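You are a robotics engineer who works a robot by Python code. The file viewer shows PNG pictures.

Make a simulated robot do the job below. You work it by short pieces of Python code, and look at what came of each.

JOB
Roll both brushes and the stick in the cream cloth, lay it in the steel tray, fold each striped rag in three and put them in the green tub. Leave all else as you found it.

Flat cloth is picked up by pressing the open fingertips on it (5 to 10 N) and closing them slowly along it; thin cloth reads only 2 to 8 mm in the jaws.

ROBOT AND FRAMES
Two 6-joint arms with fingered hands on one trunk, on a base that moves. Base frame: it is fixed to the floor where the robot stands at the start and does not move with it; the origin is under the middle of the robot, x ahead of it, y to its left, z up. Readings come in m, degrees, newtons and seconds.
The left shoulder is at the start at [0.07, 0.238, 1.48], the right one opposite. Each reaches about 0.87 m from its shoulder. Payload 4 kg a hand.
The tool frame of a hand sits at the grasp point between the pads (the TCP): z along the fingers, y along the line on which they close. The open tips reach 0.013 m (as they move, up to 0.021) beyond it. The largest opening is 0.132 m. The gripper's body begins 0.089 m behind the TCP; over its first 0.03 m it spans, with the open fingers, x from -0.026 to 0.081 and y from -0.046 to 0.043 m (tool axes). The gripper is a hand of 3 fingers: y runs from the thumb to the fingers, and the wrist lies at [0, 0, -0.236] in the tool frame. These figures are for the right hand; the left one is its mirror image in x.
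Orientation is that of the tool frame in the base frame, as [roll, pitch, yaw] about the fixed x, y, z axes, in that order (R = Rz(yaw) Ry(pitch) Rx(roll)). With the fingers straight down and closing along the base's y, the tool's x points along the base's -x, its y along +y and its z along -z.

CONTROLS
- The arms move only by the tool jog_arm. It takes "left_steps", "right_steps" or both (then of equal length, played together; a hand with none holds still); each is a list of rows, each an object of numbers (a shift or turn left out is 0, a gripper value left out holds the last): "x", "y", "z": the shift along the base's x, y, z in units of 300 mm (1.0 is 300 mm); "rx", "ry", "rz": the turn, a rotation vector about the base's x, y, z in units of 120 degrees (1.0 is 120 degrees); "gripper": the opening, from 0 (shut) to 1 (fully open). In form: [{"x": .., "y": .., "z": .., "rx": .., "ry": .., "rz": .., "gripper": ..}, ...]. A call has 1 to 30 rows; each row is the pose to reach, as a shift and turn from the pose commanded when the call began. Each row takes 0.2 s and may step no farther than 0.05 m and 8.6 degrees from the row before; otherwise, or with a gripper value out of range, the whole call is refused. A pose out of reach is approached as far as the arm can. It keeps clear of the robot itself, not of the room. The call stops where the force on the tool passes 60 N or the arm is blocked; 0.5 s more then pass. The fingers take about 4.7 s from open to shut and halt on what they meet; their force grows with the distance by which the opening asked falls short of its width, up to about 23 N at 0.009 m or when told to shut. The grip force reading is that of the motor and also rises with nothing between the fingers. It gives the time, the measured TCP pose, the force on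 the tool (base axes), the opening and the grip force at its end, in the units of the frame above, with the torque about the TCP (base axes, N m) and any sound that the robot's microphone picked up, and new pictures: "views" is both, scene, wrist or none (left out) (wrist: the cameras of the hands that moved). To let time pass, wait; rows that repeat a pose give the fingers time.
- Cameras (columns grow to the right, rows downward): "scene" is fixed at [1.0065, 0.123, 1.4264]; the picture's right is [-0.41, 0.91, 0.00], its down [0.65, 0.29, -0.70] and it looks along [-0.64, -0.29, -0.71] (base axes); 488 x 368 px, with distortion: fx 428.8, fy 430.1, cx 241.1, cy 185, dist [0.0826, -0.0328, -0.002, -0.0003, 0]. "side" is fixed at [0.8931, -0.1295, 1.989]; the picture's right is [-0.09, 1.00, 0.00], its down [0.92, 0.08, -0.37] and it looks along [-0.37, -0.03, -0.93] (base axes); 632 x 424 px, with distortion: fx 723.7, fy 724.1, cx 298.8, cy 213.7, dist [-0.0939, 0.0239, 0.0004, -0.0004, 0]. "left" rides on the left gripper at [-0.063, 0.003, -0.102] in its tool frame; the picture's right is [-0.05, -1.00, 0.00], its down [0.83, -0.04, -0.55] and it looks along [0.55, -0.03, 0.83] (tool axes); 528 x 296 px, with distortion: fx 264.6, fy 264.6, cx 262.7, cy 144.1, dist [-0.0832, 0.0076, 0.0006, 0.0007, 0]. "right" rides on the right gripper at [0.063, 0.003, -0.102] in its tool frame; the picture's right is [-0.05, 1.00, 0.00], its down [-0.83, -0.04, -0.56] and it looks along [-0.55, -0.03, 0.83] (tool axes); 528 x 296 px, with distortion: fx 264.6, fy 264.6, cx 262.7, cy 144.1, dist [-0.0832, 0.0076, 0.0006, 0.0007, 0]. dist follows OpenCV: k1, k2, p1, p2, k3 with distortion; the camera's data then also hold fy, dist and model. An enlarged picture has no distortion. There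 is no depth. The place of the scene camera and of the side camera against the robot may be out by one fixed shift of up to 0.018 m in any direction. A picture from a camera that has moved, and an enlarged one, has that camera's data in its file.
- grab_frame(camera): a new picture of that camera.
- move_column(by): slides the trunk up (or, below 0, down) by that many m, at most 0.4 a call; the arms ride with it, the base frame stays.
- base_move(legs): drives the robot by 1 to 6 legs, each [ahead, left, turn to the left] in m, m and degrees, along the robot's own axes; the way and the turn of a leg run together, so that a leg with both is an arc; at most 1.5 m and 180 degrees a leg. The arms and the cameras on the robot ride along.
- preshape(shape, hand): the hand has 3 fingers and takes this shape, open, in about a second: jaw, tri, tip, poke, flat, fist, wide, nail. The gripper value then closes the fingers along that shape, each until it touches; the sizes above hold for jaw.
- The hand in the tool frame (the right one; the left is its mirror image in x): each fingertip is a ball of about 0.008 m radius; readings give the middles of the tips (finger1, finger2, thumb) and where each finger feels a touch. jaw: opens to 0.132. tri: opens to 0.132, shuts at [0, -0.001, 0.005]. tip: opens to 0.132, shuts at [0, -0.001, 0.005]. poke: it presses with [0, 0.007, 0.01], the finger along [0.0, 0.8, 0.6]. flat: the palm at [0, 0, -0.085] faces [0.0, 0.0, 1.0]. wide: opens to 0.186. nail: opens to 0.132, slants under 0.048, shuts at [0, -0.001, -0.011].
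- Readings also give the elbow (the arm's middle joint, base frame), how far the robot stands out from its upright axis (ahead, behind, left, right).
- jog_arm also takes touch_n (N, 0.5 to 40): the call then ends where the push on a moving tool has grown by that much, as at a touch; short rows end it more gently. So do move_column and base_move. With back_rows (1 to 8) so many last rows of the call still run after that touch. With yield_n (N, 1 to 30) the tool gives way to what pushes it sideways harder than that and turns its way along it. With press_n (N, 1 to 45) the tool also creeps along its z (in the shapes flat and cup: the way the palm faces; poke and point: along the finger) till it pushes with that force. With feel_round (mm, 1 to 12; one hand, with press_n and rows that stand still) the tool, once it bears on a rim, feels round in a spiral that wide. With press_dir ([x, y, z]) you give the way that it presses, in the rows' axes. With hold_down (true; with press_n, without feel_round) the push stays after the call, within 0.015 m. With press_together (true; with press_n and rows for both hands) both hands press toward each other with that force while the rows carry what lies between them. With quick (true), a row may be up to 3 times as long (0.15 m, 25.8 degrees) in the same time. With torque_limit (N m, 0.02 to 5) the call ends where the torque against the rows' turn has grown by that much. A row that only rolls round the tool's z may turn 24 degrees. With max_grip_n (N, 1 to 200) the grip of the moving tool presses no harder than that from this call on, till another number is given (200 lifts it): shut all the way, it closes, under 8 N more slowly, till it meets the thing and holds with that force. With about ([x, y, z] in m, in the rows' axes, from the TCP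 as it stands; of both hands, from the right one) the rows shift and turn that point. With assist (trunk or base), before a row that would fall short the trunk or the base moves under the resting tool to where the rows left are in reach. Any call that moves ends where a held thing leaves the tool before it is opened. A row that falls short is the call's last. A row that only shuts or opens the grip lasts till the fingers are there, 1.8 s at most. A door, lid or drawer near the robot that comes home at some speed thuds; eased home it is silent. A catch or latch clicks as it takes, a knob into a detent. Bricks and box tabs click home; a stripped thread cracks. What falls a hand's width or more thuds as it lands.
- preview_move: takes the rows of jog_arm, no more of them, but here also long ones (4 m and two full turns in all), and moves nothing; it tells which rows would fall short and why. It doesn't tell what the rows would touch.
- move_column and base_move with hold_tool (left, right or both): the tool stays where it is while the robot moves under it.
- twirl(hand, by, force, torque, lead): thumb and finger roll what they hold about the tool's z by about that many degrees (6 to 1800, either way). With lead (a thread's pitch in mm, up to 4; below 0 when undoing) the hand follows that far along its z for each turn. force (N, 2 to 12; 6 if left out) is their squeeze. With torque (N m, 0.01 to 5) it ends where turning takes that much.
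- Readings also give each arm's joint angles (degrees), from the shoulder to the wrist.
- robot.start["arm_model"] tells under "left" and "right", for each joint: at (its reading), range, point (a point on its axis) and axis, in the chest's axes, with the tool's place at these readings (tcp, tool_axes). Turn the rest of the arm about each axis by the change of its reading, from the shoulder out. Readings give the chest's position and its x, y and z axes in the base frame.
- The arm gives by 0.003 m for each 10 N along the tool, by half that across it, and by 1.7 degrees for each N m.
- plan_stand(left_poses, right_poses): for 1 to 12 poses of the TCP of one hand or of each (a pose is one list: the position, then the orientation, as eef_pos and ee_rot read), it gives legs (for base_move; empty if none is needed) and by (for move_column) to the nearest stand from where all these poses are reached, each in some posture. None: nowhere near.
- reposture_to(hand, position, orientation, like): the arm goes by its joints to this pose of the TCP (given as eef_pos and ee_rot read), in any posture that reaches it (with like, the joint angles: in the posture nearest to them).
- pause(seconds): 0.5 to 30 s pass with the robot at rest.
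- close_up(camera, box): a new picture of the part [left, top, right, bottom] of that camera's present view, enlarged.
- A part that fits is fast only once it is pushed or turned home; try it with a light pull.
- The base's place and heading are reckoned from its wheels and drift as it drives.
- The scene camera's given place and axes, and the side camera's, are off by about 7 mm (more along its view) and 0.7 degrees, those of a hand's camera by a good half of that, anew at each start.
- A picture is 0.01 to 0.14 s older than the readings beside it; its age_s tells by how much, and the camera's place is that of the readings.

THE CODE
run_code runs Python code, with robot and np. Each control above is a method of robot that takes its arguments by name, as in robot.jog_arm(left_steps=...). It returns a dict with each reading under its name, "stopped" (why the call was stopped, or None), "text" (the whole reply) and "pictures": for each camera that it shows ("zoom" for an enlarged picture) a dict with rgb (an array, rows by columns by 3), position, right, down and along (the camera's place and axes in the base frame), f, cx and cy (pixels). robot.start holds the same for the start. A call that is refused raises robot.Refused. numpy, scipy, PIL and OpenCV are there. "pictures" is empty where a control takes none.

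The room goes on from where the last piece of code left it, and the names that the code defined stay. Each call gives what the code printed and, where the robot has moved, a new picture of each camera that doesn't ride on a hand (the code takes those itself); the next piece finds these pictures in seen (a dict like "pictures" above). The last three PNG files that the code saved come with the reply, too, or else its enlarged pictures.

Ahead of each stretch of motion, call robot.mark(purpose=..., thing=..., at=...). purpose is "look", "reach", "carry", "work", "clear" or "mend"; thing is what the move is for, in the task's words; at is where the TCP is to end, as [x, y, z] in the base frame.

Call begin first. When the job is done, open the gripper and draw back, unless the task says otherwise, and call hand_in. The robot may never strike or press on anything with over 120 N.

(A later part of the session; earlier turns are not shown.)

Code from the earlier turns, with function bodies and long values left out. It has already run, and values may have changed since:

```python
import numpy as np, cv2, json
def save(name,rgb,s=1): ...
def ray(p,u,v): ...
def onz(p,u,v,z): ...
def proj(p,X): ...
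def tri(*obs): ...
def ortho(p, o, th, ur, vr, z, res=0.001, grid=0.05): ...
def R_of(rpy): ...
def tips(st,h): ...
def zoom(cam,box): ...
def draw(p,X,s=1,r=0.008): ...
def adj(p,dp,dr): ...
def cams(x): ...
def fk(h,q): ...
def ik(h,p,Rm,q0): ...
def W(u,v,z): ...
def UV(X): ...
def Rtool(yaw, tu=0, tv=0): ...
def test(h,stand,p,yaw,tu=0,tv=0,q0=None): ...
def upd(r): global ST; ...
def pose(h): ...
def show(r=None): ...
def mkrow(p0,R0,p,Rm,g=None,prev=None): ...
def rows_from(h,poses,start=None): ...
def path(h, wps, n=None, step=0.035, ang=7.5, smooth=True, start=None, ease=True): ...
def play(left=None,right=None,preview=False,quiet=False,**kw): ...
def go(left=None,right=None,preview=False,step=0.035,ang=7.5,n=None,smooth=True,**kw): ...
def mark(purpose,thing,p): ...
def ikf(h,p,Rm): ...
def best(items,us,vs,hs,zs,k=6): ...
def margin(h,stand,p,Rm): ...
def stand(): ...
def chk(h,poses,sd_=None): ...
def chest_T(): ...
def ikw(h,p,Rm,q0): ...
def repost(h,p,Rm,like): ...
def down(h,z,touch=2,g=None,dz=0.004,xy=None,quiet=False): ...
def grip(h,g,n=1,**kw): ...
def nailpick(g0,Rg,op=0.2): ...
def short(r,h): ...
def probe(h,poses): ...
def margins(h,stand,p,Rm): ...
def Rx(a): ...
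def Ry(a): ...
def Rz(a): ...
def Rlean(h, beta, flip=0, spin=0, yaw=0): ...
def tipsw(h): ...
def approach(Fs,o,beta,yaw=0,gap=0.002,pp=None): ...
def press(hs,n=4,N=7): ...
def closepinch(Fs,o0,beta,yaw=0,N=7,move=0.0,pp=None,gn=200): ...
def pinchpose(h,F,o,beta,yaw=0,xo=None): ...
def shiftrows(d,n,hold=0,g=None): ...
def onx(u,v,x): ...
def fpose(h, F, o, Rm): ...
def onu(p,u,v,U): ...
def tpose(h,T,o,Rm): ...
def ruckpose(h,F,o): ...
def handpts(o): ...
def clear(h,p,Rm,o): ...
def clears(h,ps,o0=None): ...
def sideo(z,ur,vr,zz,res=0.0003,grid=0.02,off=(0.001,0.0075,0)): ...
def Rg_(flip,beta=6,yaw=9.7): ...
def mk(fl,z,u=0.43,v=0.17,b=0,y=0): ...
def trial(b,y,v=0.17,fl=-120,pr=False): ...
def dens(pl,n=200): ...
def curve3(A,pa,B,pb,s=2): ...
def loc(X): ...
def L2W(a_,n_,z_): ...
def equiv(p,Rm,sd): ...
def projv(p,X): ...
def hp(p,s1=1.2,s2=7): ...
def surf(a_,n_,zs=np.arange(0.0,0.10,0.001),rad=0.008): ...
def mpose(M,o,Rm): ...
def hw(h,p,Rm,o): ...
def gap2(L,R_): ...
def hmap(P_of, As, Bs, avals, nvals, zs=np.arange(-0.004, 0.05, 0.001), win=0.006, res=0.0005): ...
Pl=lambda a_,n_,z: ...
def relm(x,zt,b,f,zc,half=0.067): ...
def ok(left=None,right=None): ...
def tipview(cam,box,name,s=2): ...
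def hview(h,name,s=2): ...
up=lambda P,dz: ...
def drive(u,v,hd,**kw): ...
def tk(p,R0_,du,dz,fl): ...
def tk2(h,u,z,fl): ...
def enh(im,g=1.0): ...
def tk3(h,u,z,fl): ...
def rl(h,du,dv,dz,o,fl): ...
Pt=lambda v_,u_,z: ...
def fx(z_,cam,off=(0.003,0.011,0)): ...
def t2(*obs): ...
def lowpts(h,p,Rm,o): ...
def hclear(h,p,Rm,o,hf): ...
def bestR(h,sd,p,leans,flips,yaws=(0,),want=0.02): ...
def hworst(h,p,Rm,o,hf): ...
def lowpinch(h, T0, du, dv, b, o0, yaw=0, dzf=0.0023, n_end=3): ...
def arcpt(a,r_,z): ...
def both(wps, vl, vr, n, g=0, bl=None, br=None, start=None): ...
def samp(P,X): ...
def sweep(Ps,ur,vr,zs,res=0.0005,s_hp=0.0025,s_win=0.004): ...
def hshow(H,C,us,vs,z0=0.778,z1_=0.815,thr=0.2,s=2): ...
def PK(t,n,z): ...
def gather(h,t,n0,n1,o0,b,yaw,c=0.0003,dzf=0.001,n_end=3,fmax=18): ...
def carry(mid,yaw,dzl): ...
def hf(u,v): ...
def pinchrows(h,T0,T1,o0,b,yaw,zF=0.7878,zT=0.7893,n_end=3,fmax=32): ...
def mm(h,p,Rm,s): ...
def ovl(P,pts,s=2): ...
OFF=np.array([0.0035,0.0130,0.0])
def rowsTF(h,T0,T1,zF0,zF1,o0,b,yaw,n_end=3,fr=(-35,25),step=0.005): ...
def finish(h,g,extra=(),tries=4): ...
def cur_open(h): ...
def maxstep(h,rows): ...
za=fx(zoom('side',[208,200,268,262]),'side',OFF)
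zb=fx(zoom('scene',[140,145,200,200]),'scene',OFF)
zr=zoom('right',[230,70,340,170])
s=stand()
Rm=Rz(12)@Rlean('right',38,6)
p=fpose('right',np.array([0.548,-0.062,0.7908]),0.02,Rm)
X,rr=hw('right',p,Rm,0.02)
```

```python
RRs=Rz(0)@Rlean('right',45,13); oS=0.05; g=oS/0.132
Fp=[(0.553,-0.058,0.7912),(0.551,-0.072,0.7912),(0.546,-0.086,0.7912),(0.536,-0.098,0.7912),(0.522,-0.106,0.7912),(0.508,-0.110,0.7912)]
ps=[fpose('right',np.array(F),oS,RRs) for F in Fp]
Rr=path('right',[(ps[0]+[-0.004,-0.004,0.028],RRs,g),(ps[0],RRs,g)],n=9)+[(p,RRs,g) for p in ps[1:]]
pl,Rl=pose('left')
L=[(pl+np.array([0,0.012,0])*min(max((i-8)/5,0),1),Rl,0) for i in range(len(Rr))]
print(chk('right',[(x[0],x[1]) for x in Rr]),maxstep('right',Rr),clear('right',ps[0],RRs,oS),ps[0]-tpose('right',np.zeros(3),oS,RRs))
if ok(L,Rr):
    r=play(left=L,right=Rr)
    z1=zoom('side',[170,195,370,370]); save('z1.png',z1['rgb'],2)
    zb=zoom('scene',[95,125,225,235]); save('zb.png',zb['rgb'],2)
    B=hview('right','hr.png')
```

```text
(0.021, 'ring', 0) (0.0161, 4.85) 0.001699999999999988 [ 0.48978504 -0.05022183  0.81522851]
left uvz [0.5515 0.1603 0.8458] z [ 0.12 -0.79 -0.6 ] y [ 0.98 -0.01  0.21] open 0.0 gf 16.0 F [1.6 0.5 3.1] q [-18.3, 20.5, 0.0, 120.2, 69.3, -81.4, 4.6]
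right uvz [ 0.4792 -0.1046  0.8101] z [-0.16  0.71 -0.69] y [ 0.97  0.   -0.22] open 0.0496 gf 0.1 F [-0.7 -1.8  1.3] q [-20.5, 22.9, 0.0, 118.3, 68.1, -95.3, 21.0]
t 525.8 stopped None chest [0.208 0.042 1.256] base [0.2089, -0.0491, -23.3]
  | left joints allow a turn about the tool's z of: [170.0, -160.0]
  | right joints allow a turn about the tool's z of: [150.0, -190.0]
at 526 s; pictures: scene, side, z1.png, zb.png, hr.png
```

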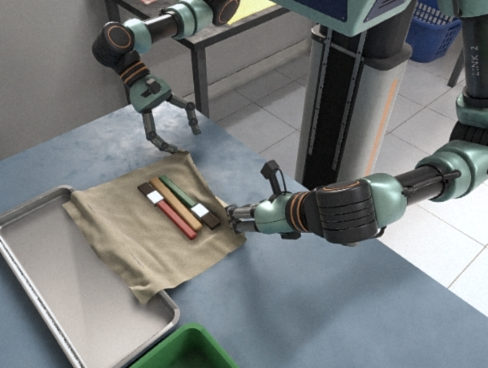

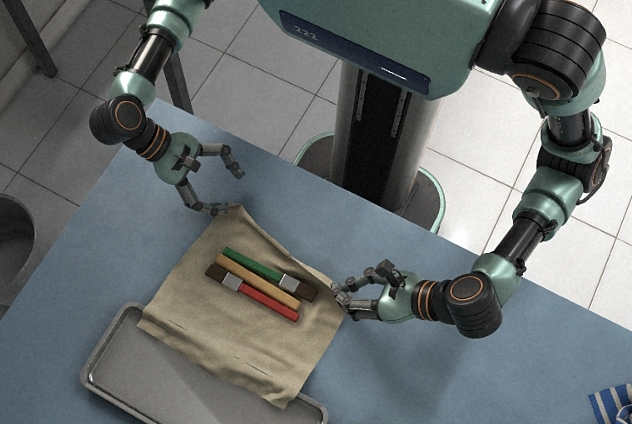

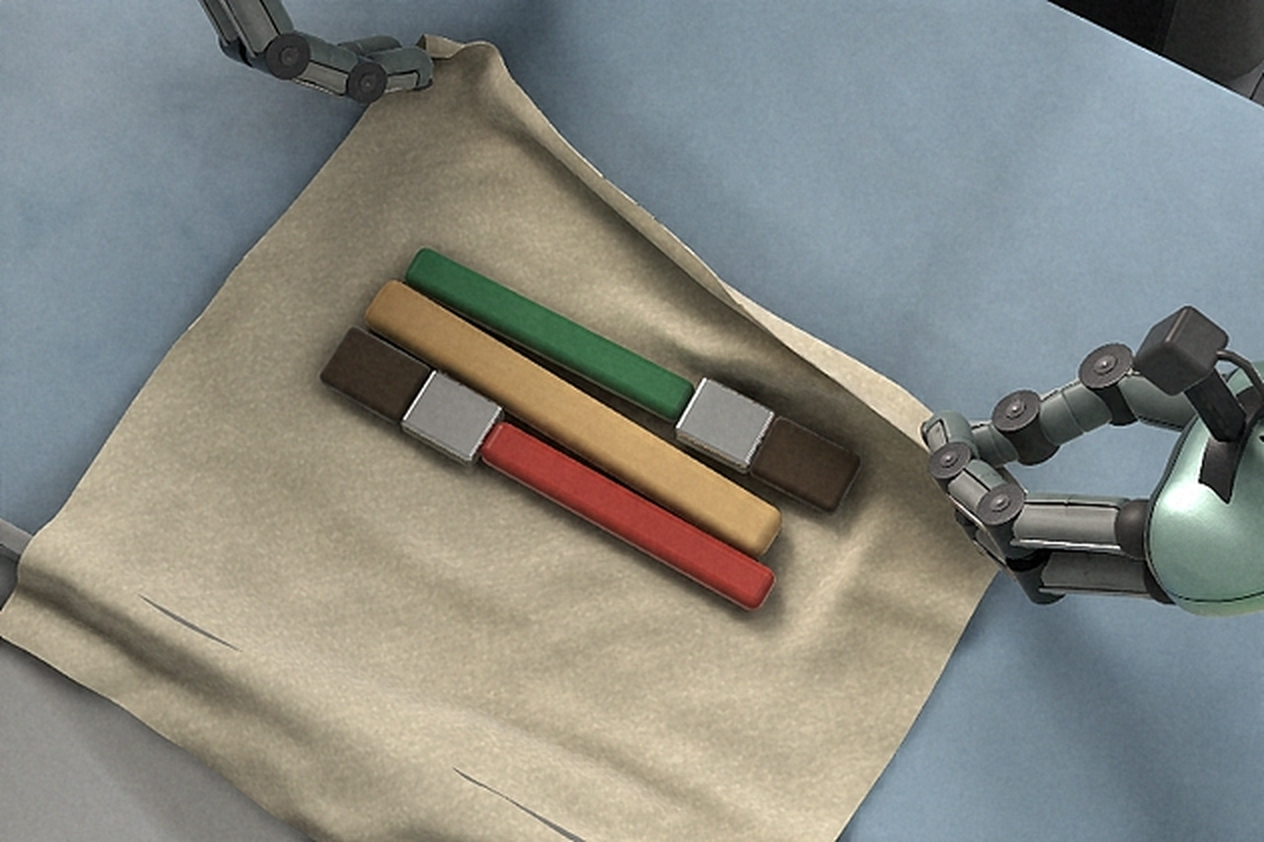

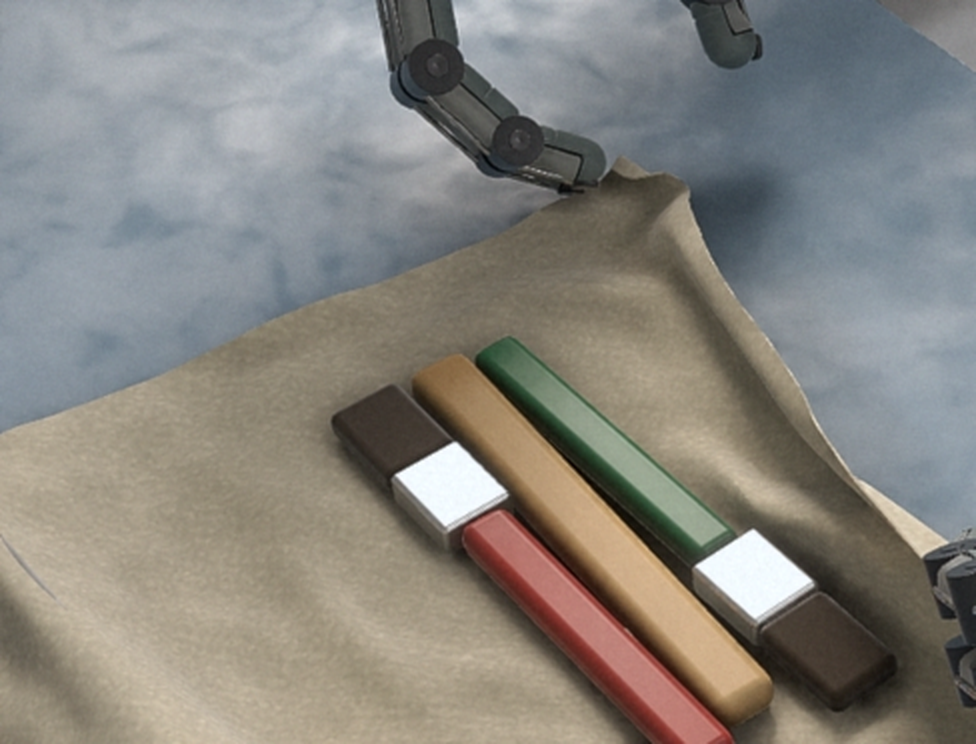

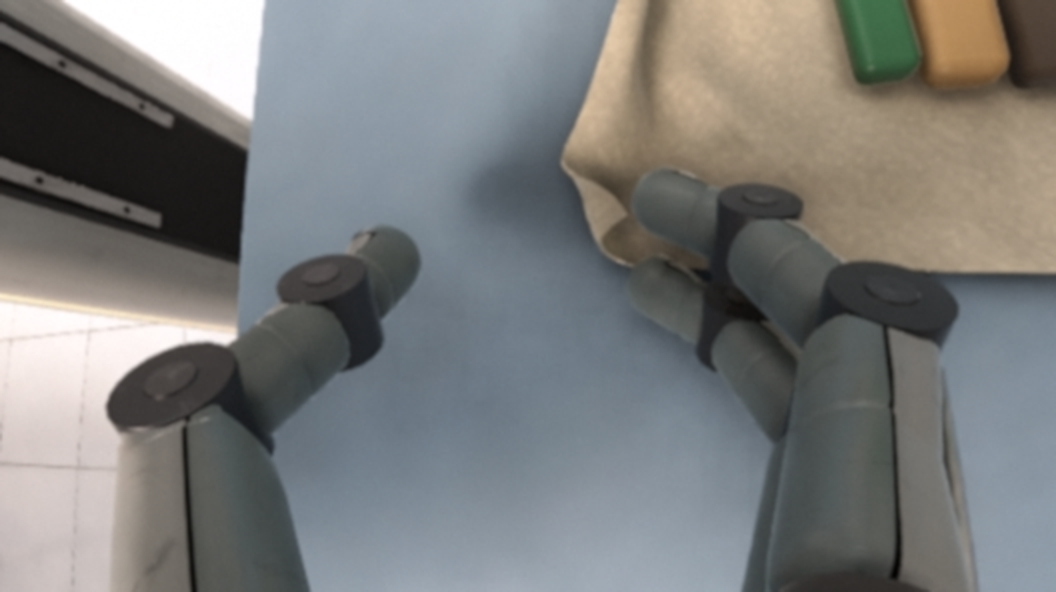

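```python
za=fx(zoom('side',[212,195,285,262]),'side',OFF); save('za.png',za['rgb'],2)
zb=fx(zoom('scene',[150,140,215,200]),'scene',OFF); save('zb.png',zb['rgb'],2)
zr=zoom('right',[250,0,370,150]); save('zr.png',zr['rgb'],2)
```

```text
at 526 s; pictures: za.png, zb.png, zr.png
```

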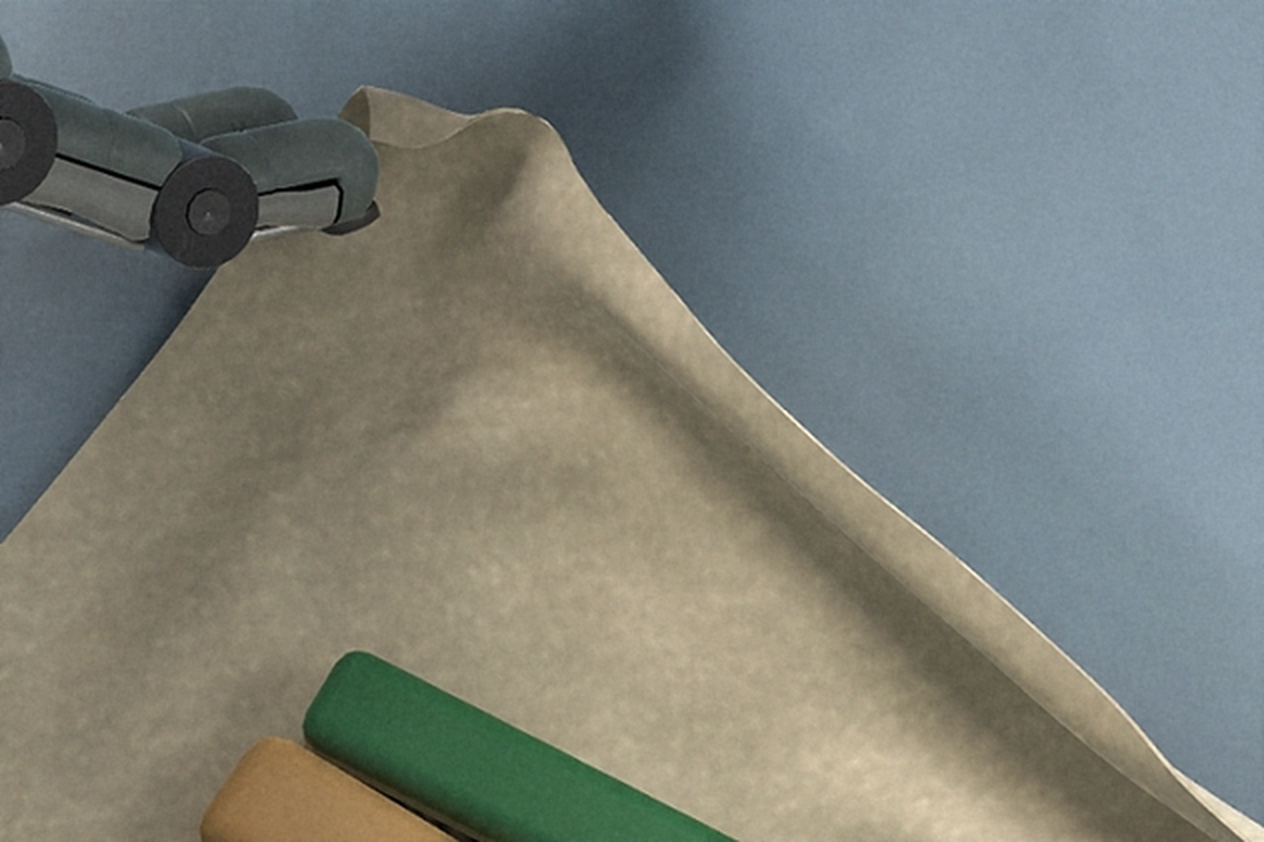

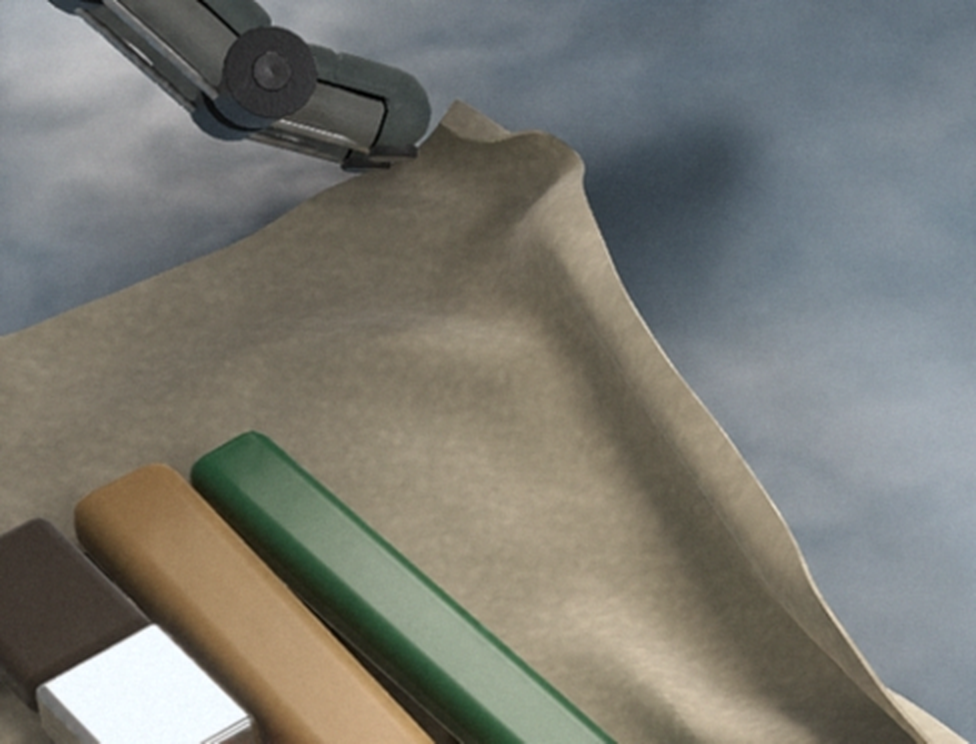

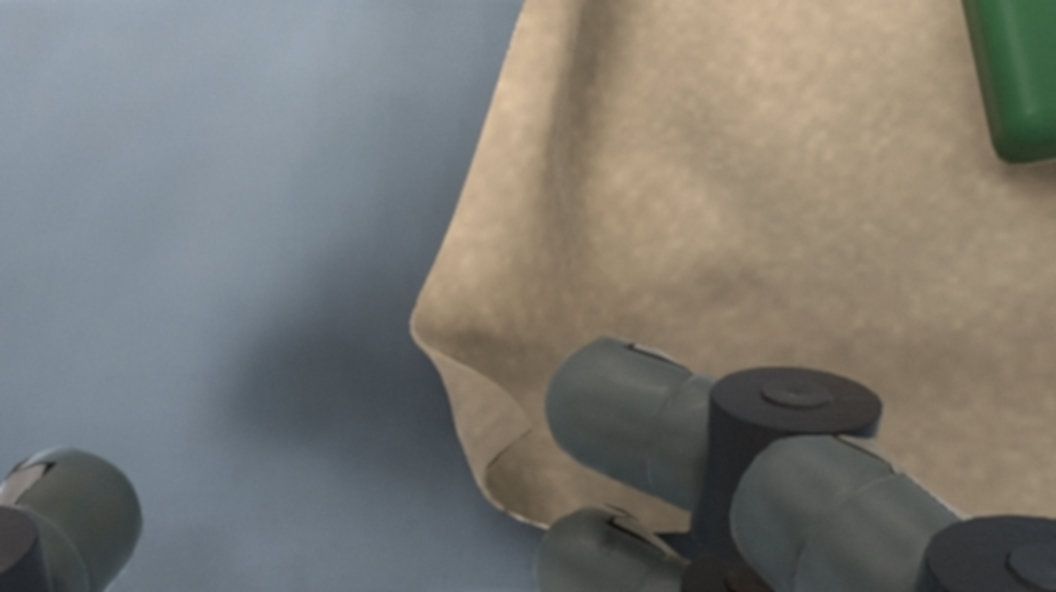

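```python
print('bump',t2((za,548,122),(zb,580,160),(zr,412,322)),'fold end',t2((za,363,87),(zb,457,101),(zr,486,485)))
print(curve3(za,[(575,165),(620,228),(680,300),(760,388),(860,478),(960,562),(1060,655)],zb,[(580,160),(587,205),(610,260),(640,320),(690,390),(740,455),(790,535),(830,610),(885,690)]))
print(curve3(zr,[(420,295),(445,240),(475,160),(500,80),(522,5)],za,[(548,122),(575,165),(620,228),(680,300),(760,388),(860,478),(960,562),(1060,655)]))
us,vs,H,C=sweep([za,zb],(0.475,0.56),(-0.115,0.0),np.arange(0.776,0.815,0.0005),res=0.0003,s_hp=0.002,s_win=0.003)
save('h1.png',hshow(H,C,us,vs,0.778,0.812,0.15))
```

```text
bump (array([ 0.4841, -0.0706,  0.7928]), array([0.0009, 0.0002, 0.0008])) fold end (array([ 0.4928, -0.0958,  0.7953]), array([0.0009, 0.0005, 0.0013]))
[[ 0.49068982 -0.06066984  0.8034      0.        ]
 [ 0.49894712 -0.04781072  0.8131      0.        ]
 [ 0.51021469 -0.03058946  0.8317      0.        ]
 [ 0.50590425 -0.02243163  0.7988      0.        ]
 [ 0.51257444 -0.00241142  0.8042      0.        ]
 [ 0.51806841  0.01655213  0.8085      0.        ]
 [ 0.52442761  0.03578285  0.812       0.        ]]
[[ 0.48551447 -0.06531912  0.7891      0.        ]
 [ 0.48966102 -0.05730063  0.7891      0.        ]
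 [ 0.4948442  -0.04665053  0.7909      0.        ]
 [ 0.49952101 -0.03709295  0.7943      0.        ]
 [ 0.5034921  -0.02816936  0.7971      0.        ]]
at 526 s; pictures: h1.png
```

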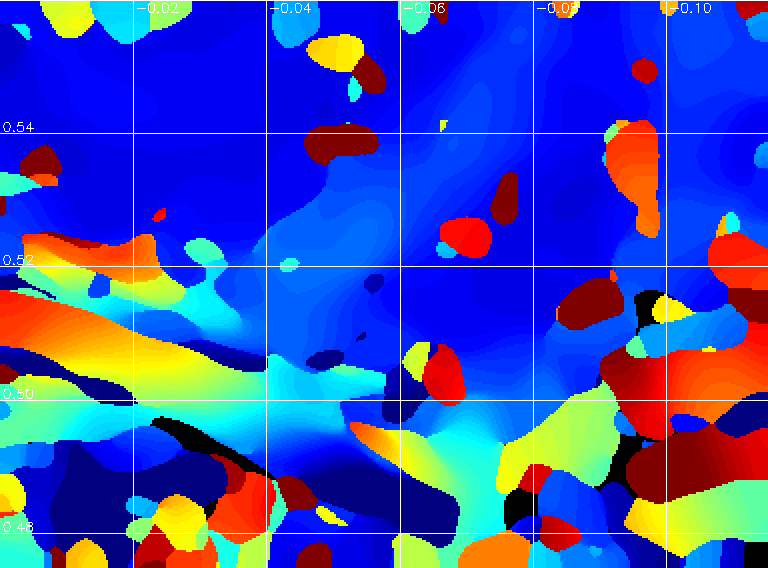

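```python
gR=rowsTF('right',(0.4690,-0.0835,0.7915),(0.4835,-0.0785,0.7925),0.7915,0.7915,0.030,46,14)
for x in gR[::2]:
    o=max(x[2]*0.132,0.002); print(round(o,3),np.round(x[0]-tpose('right',np.zeros(3),o,x[1]),4),np.round(x[0]-fpose('right',np.zeros(3),o,x[1]),4),np.round(x[1][:,1],2),round(float(clear('right',x[0],x[1],o)),4))
pr,Rr_=pose('right')
Rr=path('right',[(pr+[0.003,0.002,0.018],Rr_,0.03/0.132),(gR[0][0]+[0.002,0,0.022],gR[0][1],gR[0][2]),gR[0]],n=10)+gR[1:]
Rr+=[(gR[-1][0]+np.array([0.0,-0.001,0.005])*k,gR[-1][1],0) for k in (1,2,3)]
print(chk('right',[(x[0],x[1]) for x in Rr]),maxstep('right',Rr))
```

```text
0.03 [ 0.469  -0.0835  0.7915] [ 0.5173 -0.0793  0.7913] [0.95 0.24 0.19] 0.0007
0.02 [ 0.4738 -0.0818  0.7918] [ 0.5127 -0.08    0.7914] [0.94 0.24 0.23] 0.001
0.01 [ 0.4787 -0.0802  0.7922] [ 0.5082 -0.0806  0.7914] [0.93 0.23 0.3 ] 0.0014
0.002 [ 0.4835 -0.0785  0.7925] [ 0.5059 -0.0808  0.7915] [0.89 0.22 0.4 ] 0.0017
0.002 [ 0.4835 -0.0785  0.7925] [ 0.5059 -0.0808  0.7915] [0.89 0.22 0.4 ] 0.0017
(0.031, 'ring', 21) (0.0101, 4.04)
at 526 s; pictures: none, as the robot has not moved
```

```python
gR=rowsTF('right',(0.4675,-0.0845,0.7915),(0.4800,-0.0800,0.7925),0.7915,0.7915,0.030,46,14)
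Rr=path('right',[(pr+[0.003,0.002,0.018],Rr_,0.03/0.132),(gR[0][0]+[0.002,0,0.022],gR[0][1],gR[0][2]),gR[0]],n=10)+gR[1:]
ex=[(gR[-1][0]+np.array([0.002,-0.001,0.005])*k,gR[-1][1],0) for k in (1,2,3)]
r=play(right=Rr+ex)
if r['stopped']: r=finish('right',gR,ex)
z1=zoom('side',[170,185,370,370]); save('z1.png',z1['rgb'],2)
zb=zoom('scene',[95,115,225,235]); save('zb.png',zb['rgb'],2)
B=hview('right','hr.png')
```

```text
left uvz [0.5516 0.161  0.846 ] z [ 0.12 -0.79 -0.61] y [ 0.98 -0.01  0.21] open 0.0 gf 16.1 F [1.5 0.3 3. ] q [-18.4, 20.7, 0.0, 120.2, 69.5, -81.3, 4.6]
right uvz [ 0.4943 -0.0846  0.8142] z [ 0.09  0.76 -0.64] y [0.89 0.23 0.39] open 0.0 gf 16.2 F [-1.4 -1.3  1.2] q [-29.0, 23.6, 0.0, 122.9, 68.7, -76.2, -16.8]
t 531.2 stopped None chest [0.208 0.041 1.256] base [0.2089, -0.0491, -23.3]
  | right joints allow a turn about the tool's z of: [190.0, -150.0]
at 532 s; pictures: scene, side, z1.png, zb.png, hr.png
```

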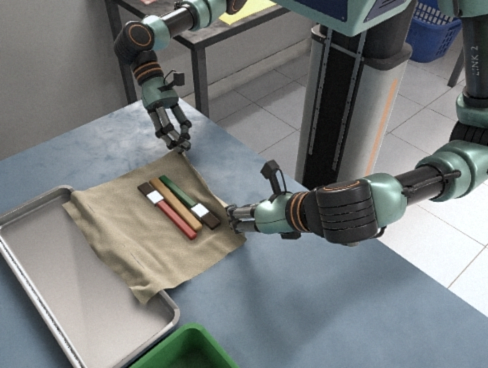

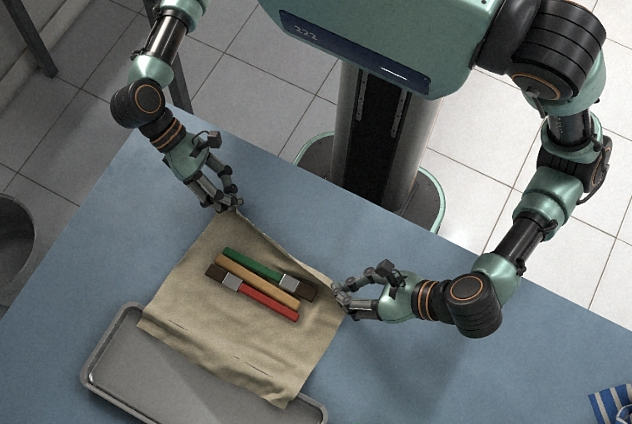

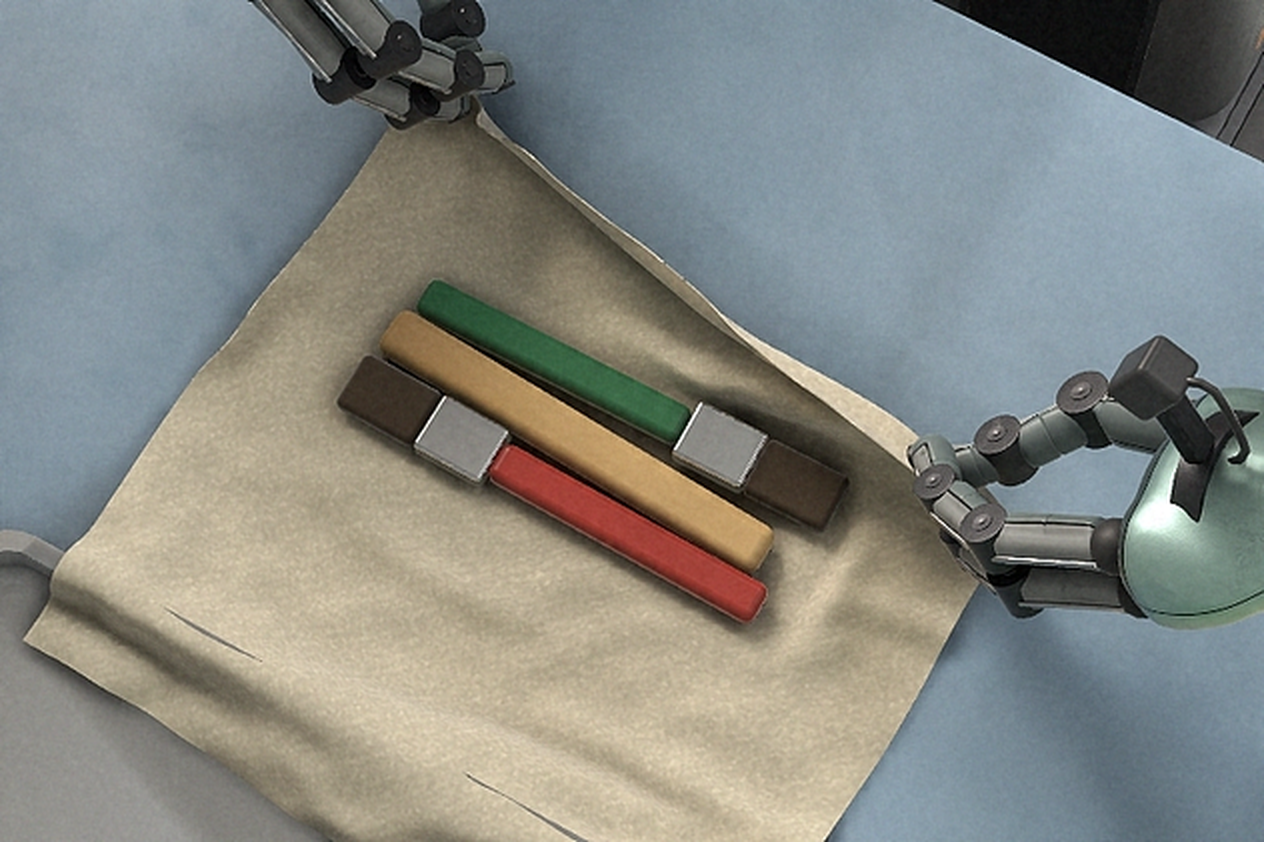

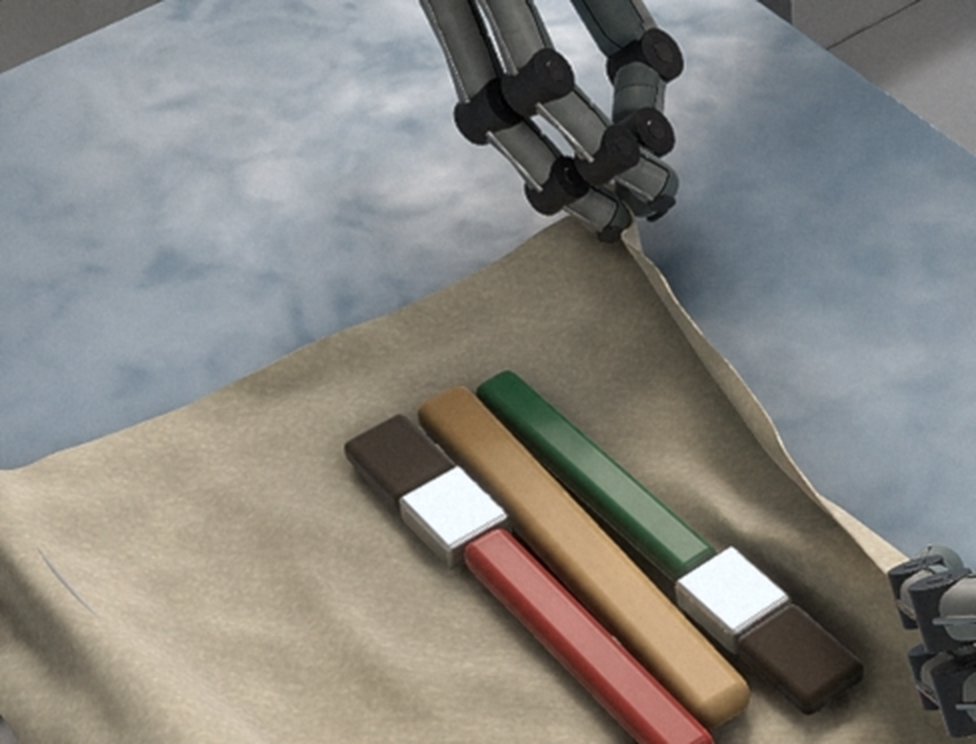

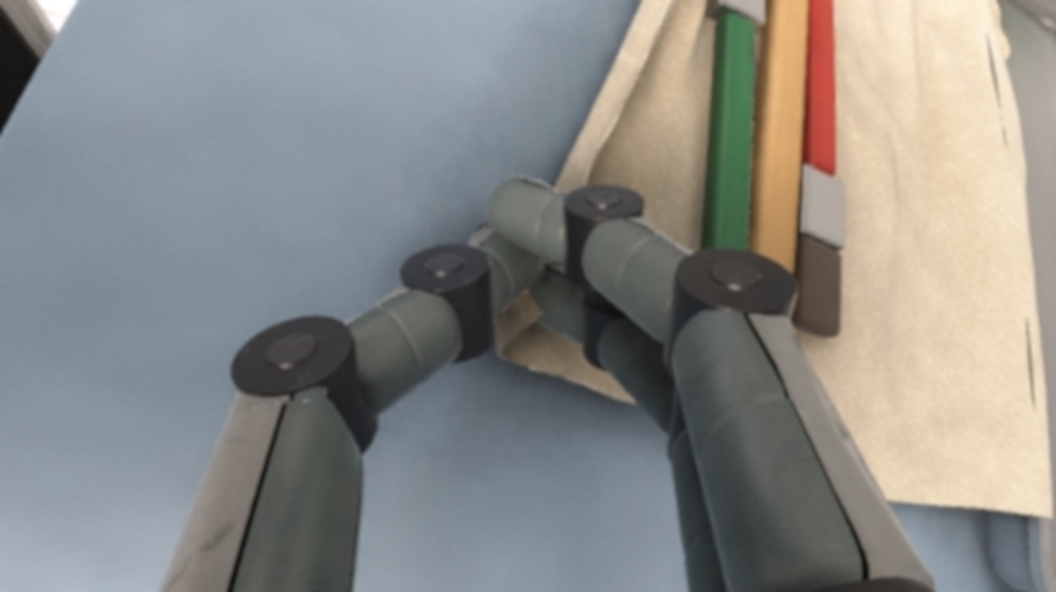

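```python
mark('work','cream cloth',[0.578,0.165,0.864])
L=path('left',[(np.array([0.562,0.163,0.856]),Rlean('left',50,-8),0),(np.array([0.584,0.165,0.864]),Rlean('left',50,-2),0)],n=9)
Rr=path('right',[(np.array([0.525,-0.087,0.846]),Rz(7)@Rlean('right',48,-14),0),(np.array([0.577,-0.088,0.864]),Rlean('right',50,-2),0)],n=9)
print(chk('left',[(x[0],x[1]) for x in L]),chk('right',[(x[0],x[1]) for x in Rr]),[round(float(np.linalg.norm(a[0]-b[0])),3) for a,b in zip(L,Rr)])
if ok(L,Rr):
    r=play(left=L,right=Rr)
    z1=zoom('side',[160,205,370,380]); save('z1.png',z1['rgb'],2)
    zb=zoom('scene',[95,125,265,285]); save('zb.png',zb['rgb'],2)
```

```text
(0.038, 'ring', 0) (0.029, 'ring', 2) [0.254, 0.253, 0.253, 0.253, 0.253, 0.253, 0.253, 0.253, 0.253]
left uvz [0.5845 0.1649 0.864 ] z [ 0.03 -0.77 -0.64] y [1.   0.   0.04] open 0.0 gf 16.2 F [1.4 0.5 3. ] q [-6.9, 18.0, 0.0, 115.4, 67.9, -93.7, 16.2]
right uvz [ 0.5768 -0.0875  0.8643] z [ 0.02  0.77 -0.64] y [ 1.   -0.    0.04] open 0.0 gf 16.0 F [-1.5 -1.6  1.2] q [-8.9, 21.2, 0.0, 116.6, 70.6, -91.3, 16.7]
t 534.6 stopped None chest [0.209 0.042 1.256] base [0.2089, -0.0491, -23.3]
  | left joints allow a turn about the tool's z of: [180.0, -150.0]
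  | right joints allow a turn about the tool's z of: [150.0, -190.0]
at 535 s; pictures: scene, side, z1.png, zb.png
```

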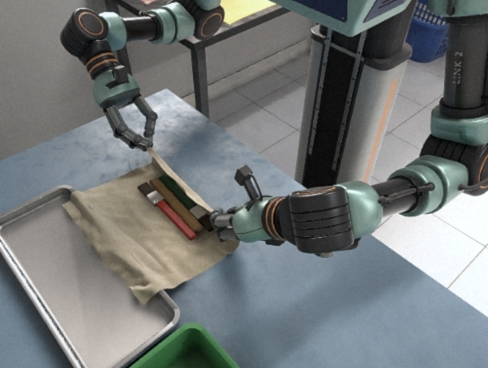

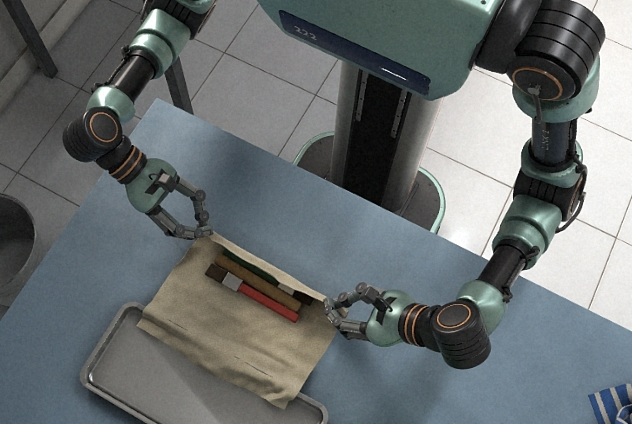

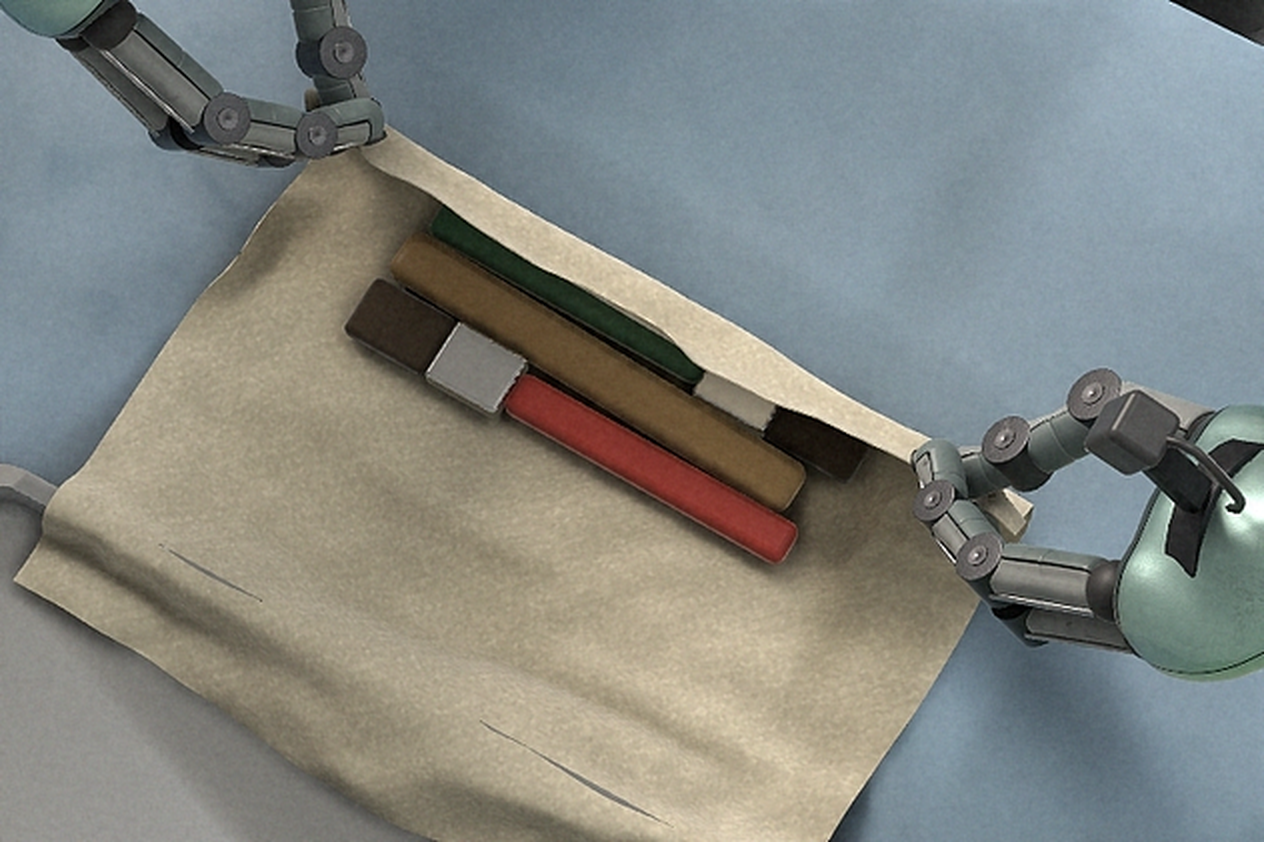

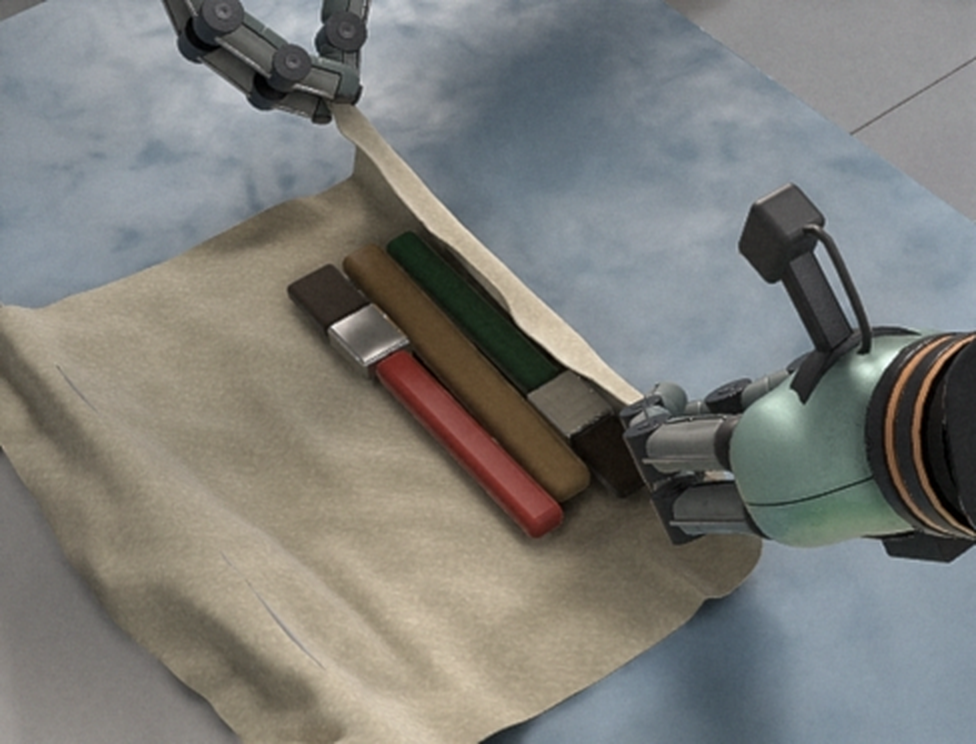

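```python
RL5=Rlean('left',50,22); RR5=Rlean('right',50,22)
eL=np.array([0.655,0.163,0.8075]); eR=np.array([0.650,-0.090,0.8075])
L=path('left',[(np.array([0.628,0.164,0.849]),Rlean('left',50,10),0),(eL,RL5,0)],n=9)
Rr=path('right',[(np.array([0.622,-0.089,0.849]),Rlean('right',50,10),0),(eR,RR5,0)],n=9)
print(chk('left',[(x[0],x[1]) for x in L]),chk('right',[(x[0],x[1]) for x in Rr]),hworst('left',eL,RL5,0.0,hf),hworst('left',eL,RL5,0.02,hf),hworst('right',eR,RR5,0.02,hf))
if ok(L,Rr):
    r=play(left=L,right=Rr)
    z1=zoom('side',[160,225,370,390]); save('z1.png',z1['rgb'],2)
    zb=zoom('scene',[75,145,255,305]); save('zb.png',zb['rgb'],2)
    A=robot.grab_frame(camera='left')['pictures']['left']; B=robot.grab_frame(camera='right')['pictures']['right']
    save('hh.png',np.vstack([A['rgb'],B['rgb']]),2)
```

```text
(0.03, 'wrist', 8) (0.03, 'wrist', 8) (6.2, 30, [0.658, 0.167, 0.793]) (-0.2, 30, [0.667, 0.167, 0.789]) (-0.2, 15, [0.662, -0.094, 0.789])
left uvz [0.6551 0.1631 0.8072] z [-0.24 -0.77 -0.59] y [ 0.92  0.   -0.38] open 0.0 gf 16.3 F [1.1 0.7 3.3] q [16.3, 8.6, 0.0, 76.8, 60.9, -107.7, 18.8]
right uvz [ 0.6504 -0.0898  0.8071] z [-0.24  0.77 -0.6 ] y [ 0.93 -0.   -0.38] open 0.0 gf 15.9 F [-0.9 -2.1  1.4] q [14.9, 10.7, 0.0, 78.4, 62.9, -107.4, 18.9]
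t 536.8 stopped None chest [0.21  0.042 1.256] base [0.2089, -0.0491, -23.3]
  | left joints allow a turn about the tool's z of: [190.0, -150.0]
  | right joints allow a turn about the tool's z of: [150.0, -190.0]
at 538 s; pictures: scene, side, z1.png, zb.png, hh.png
```

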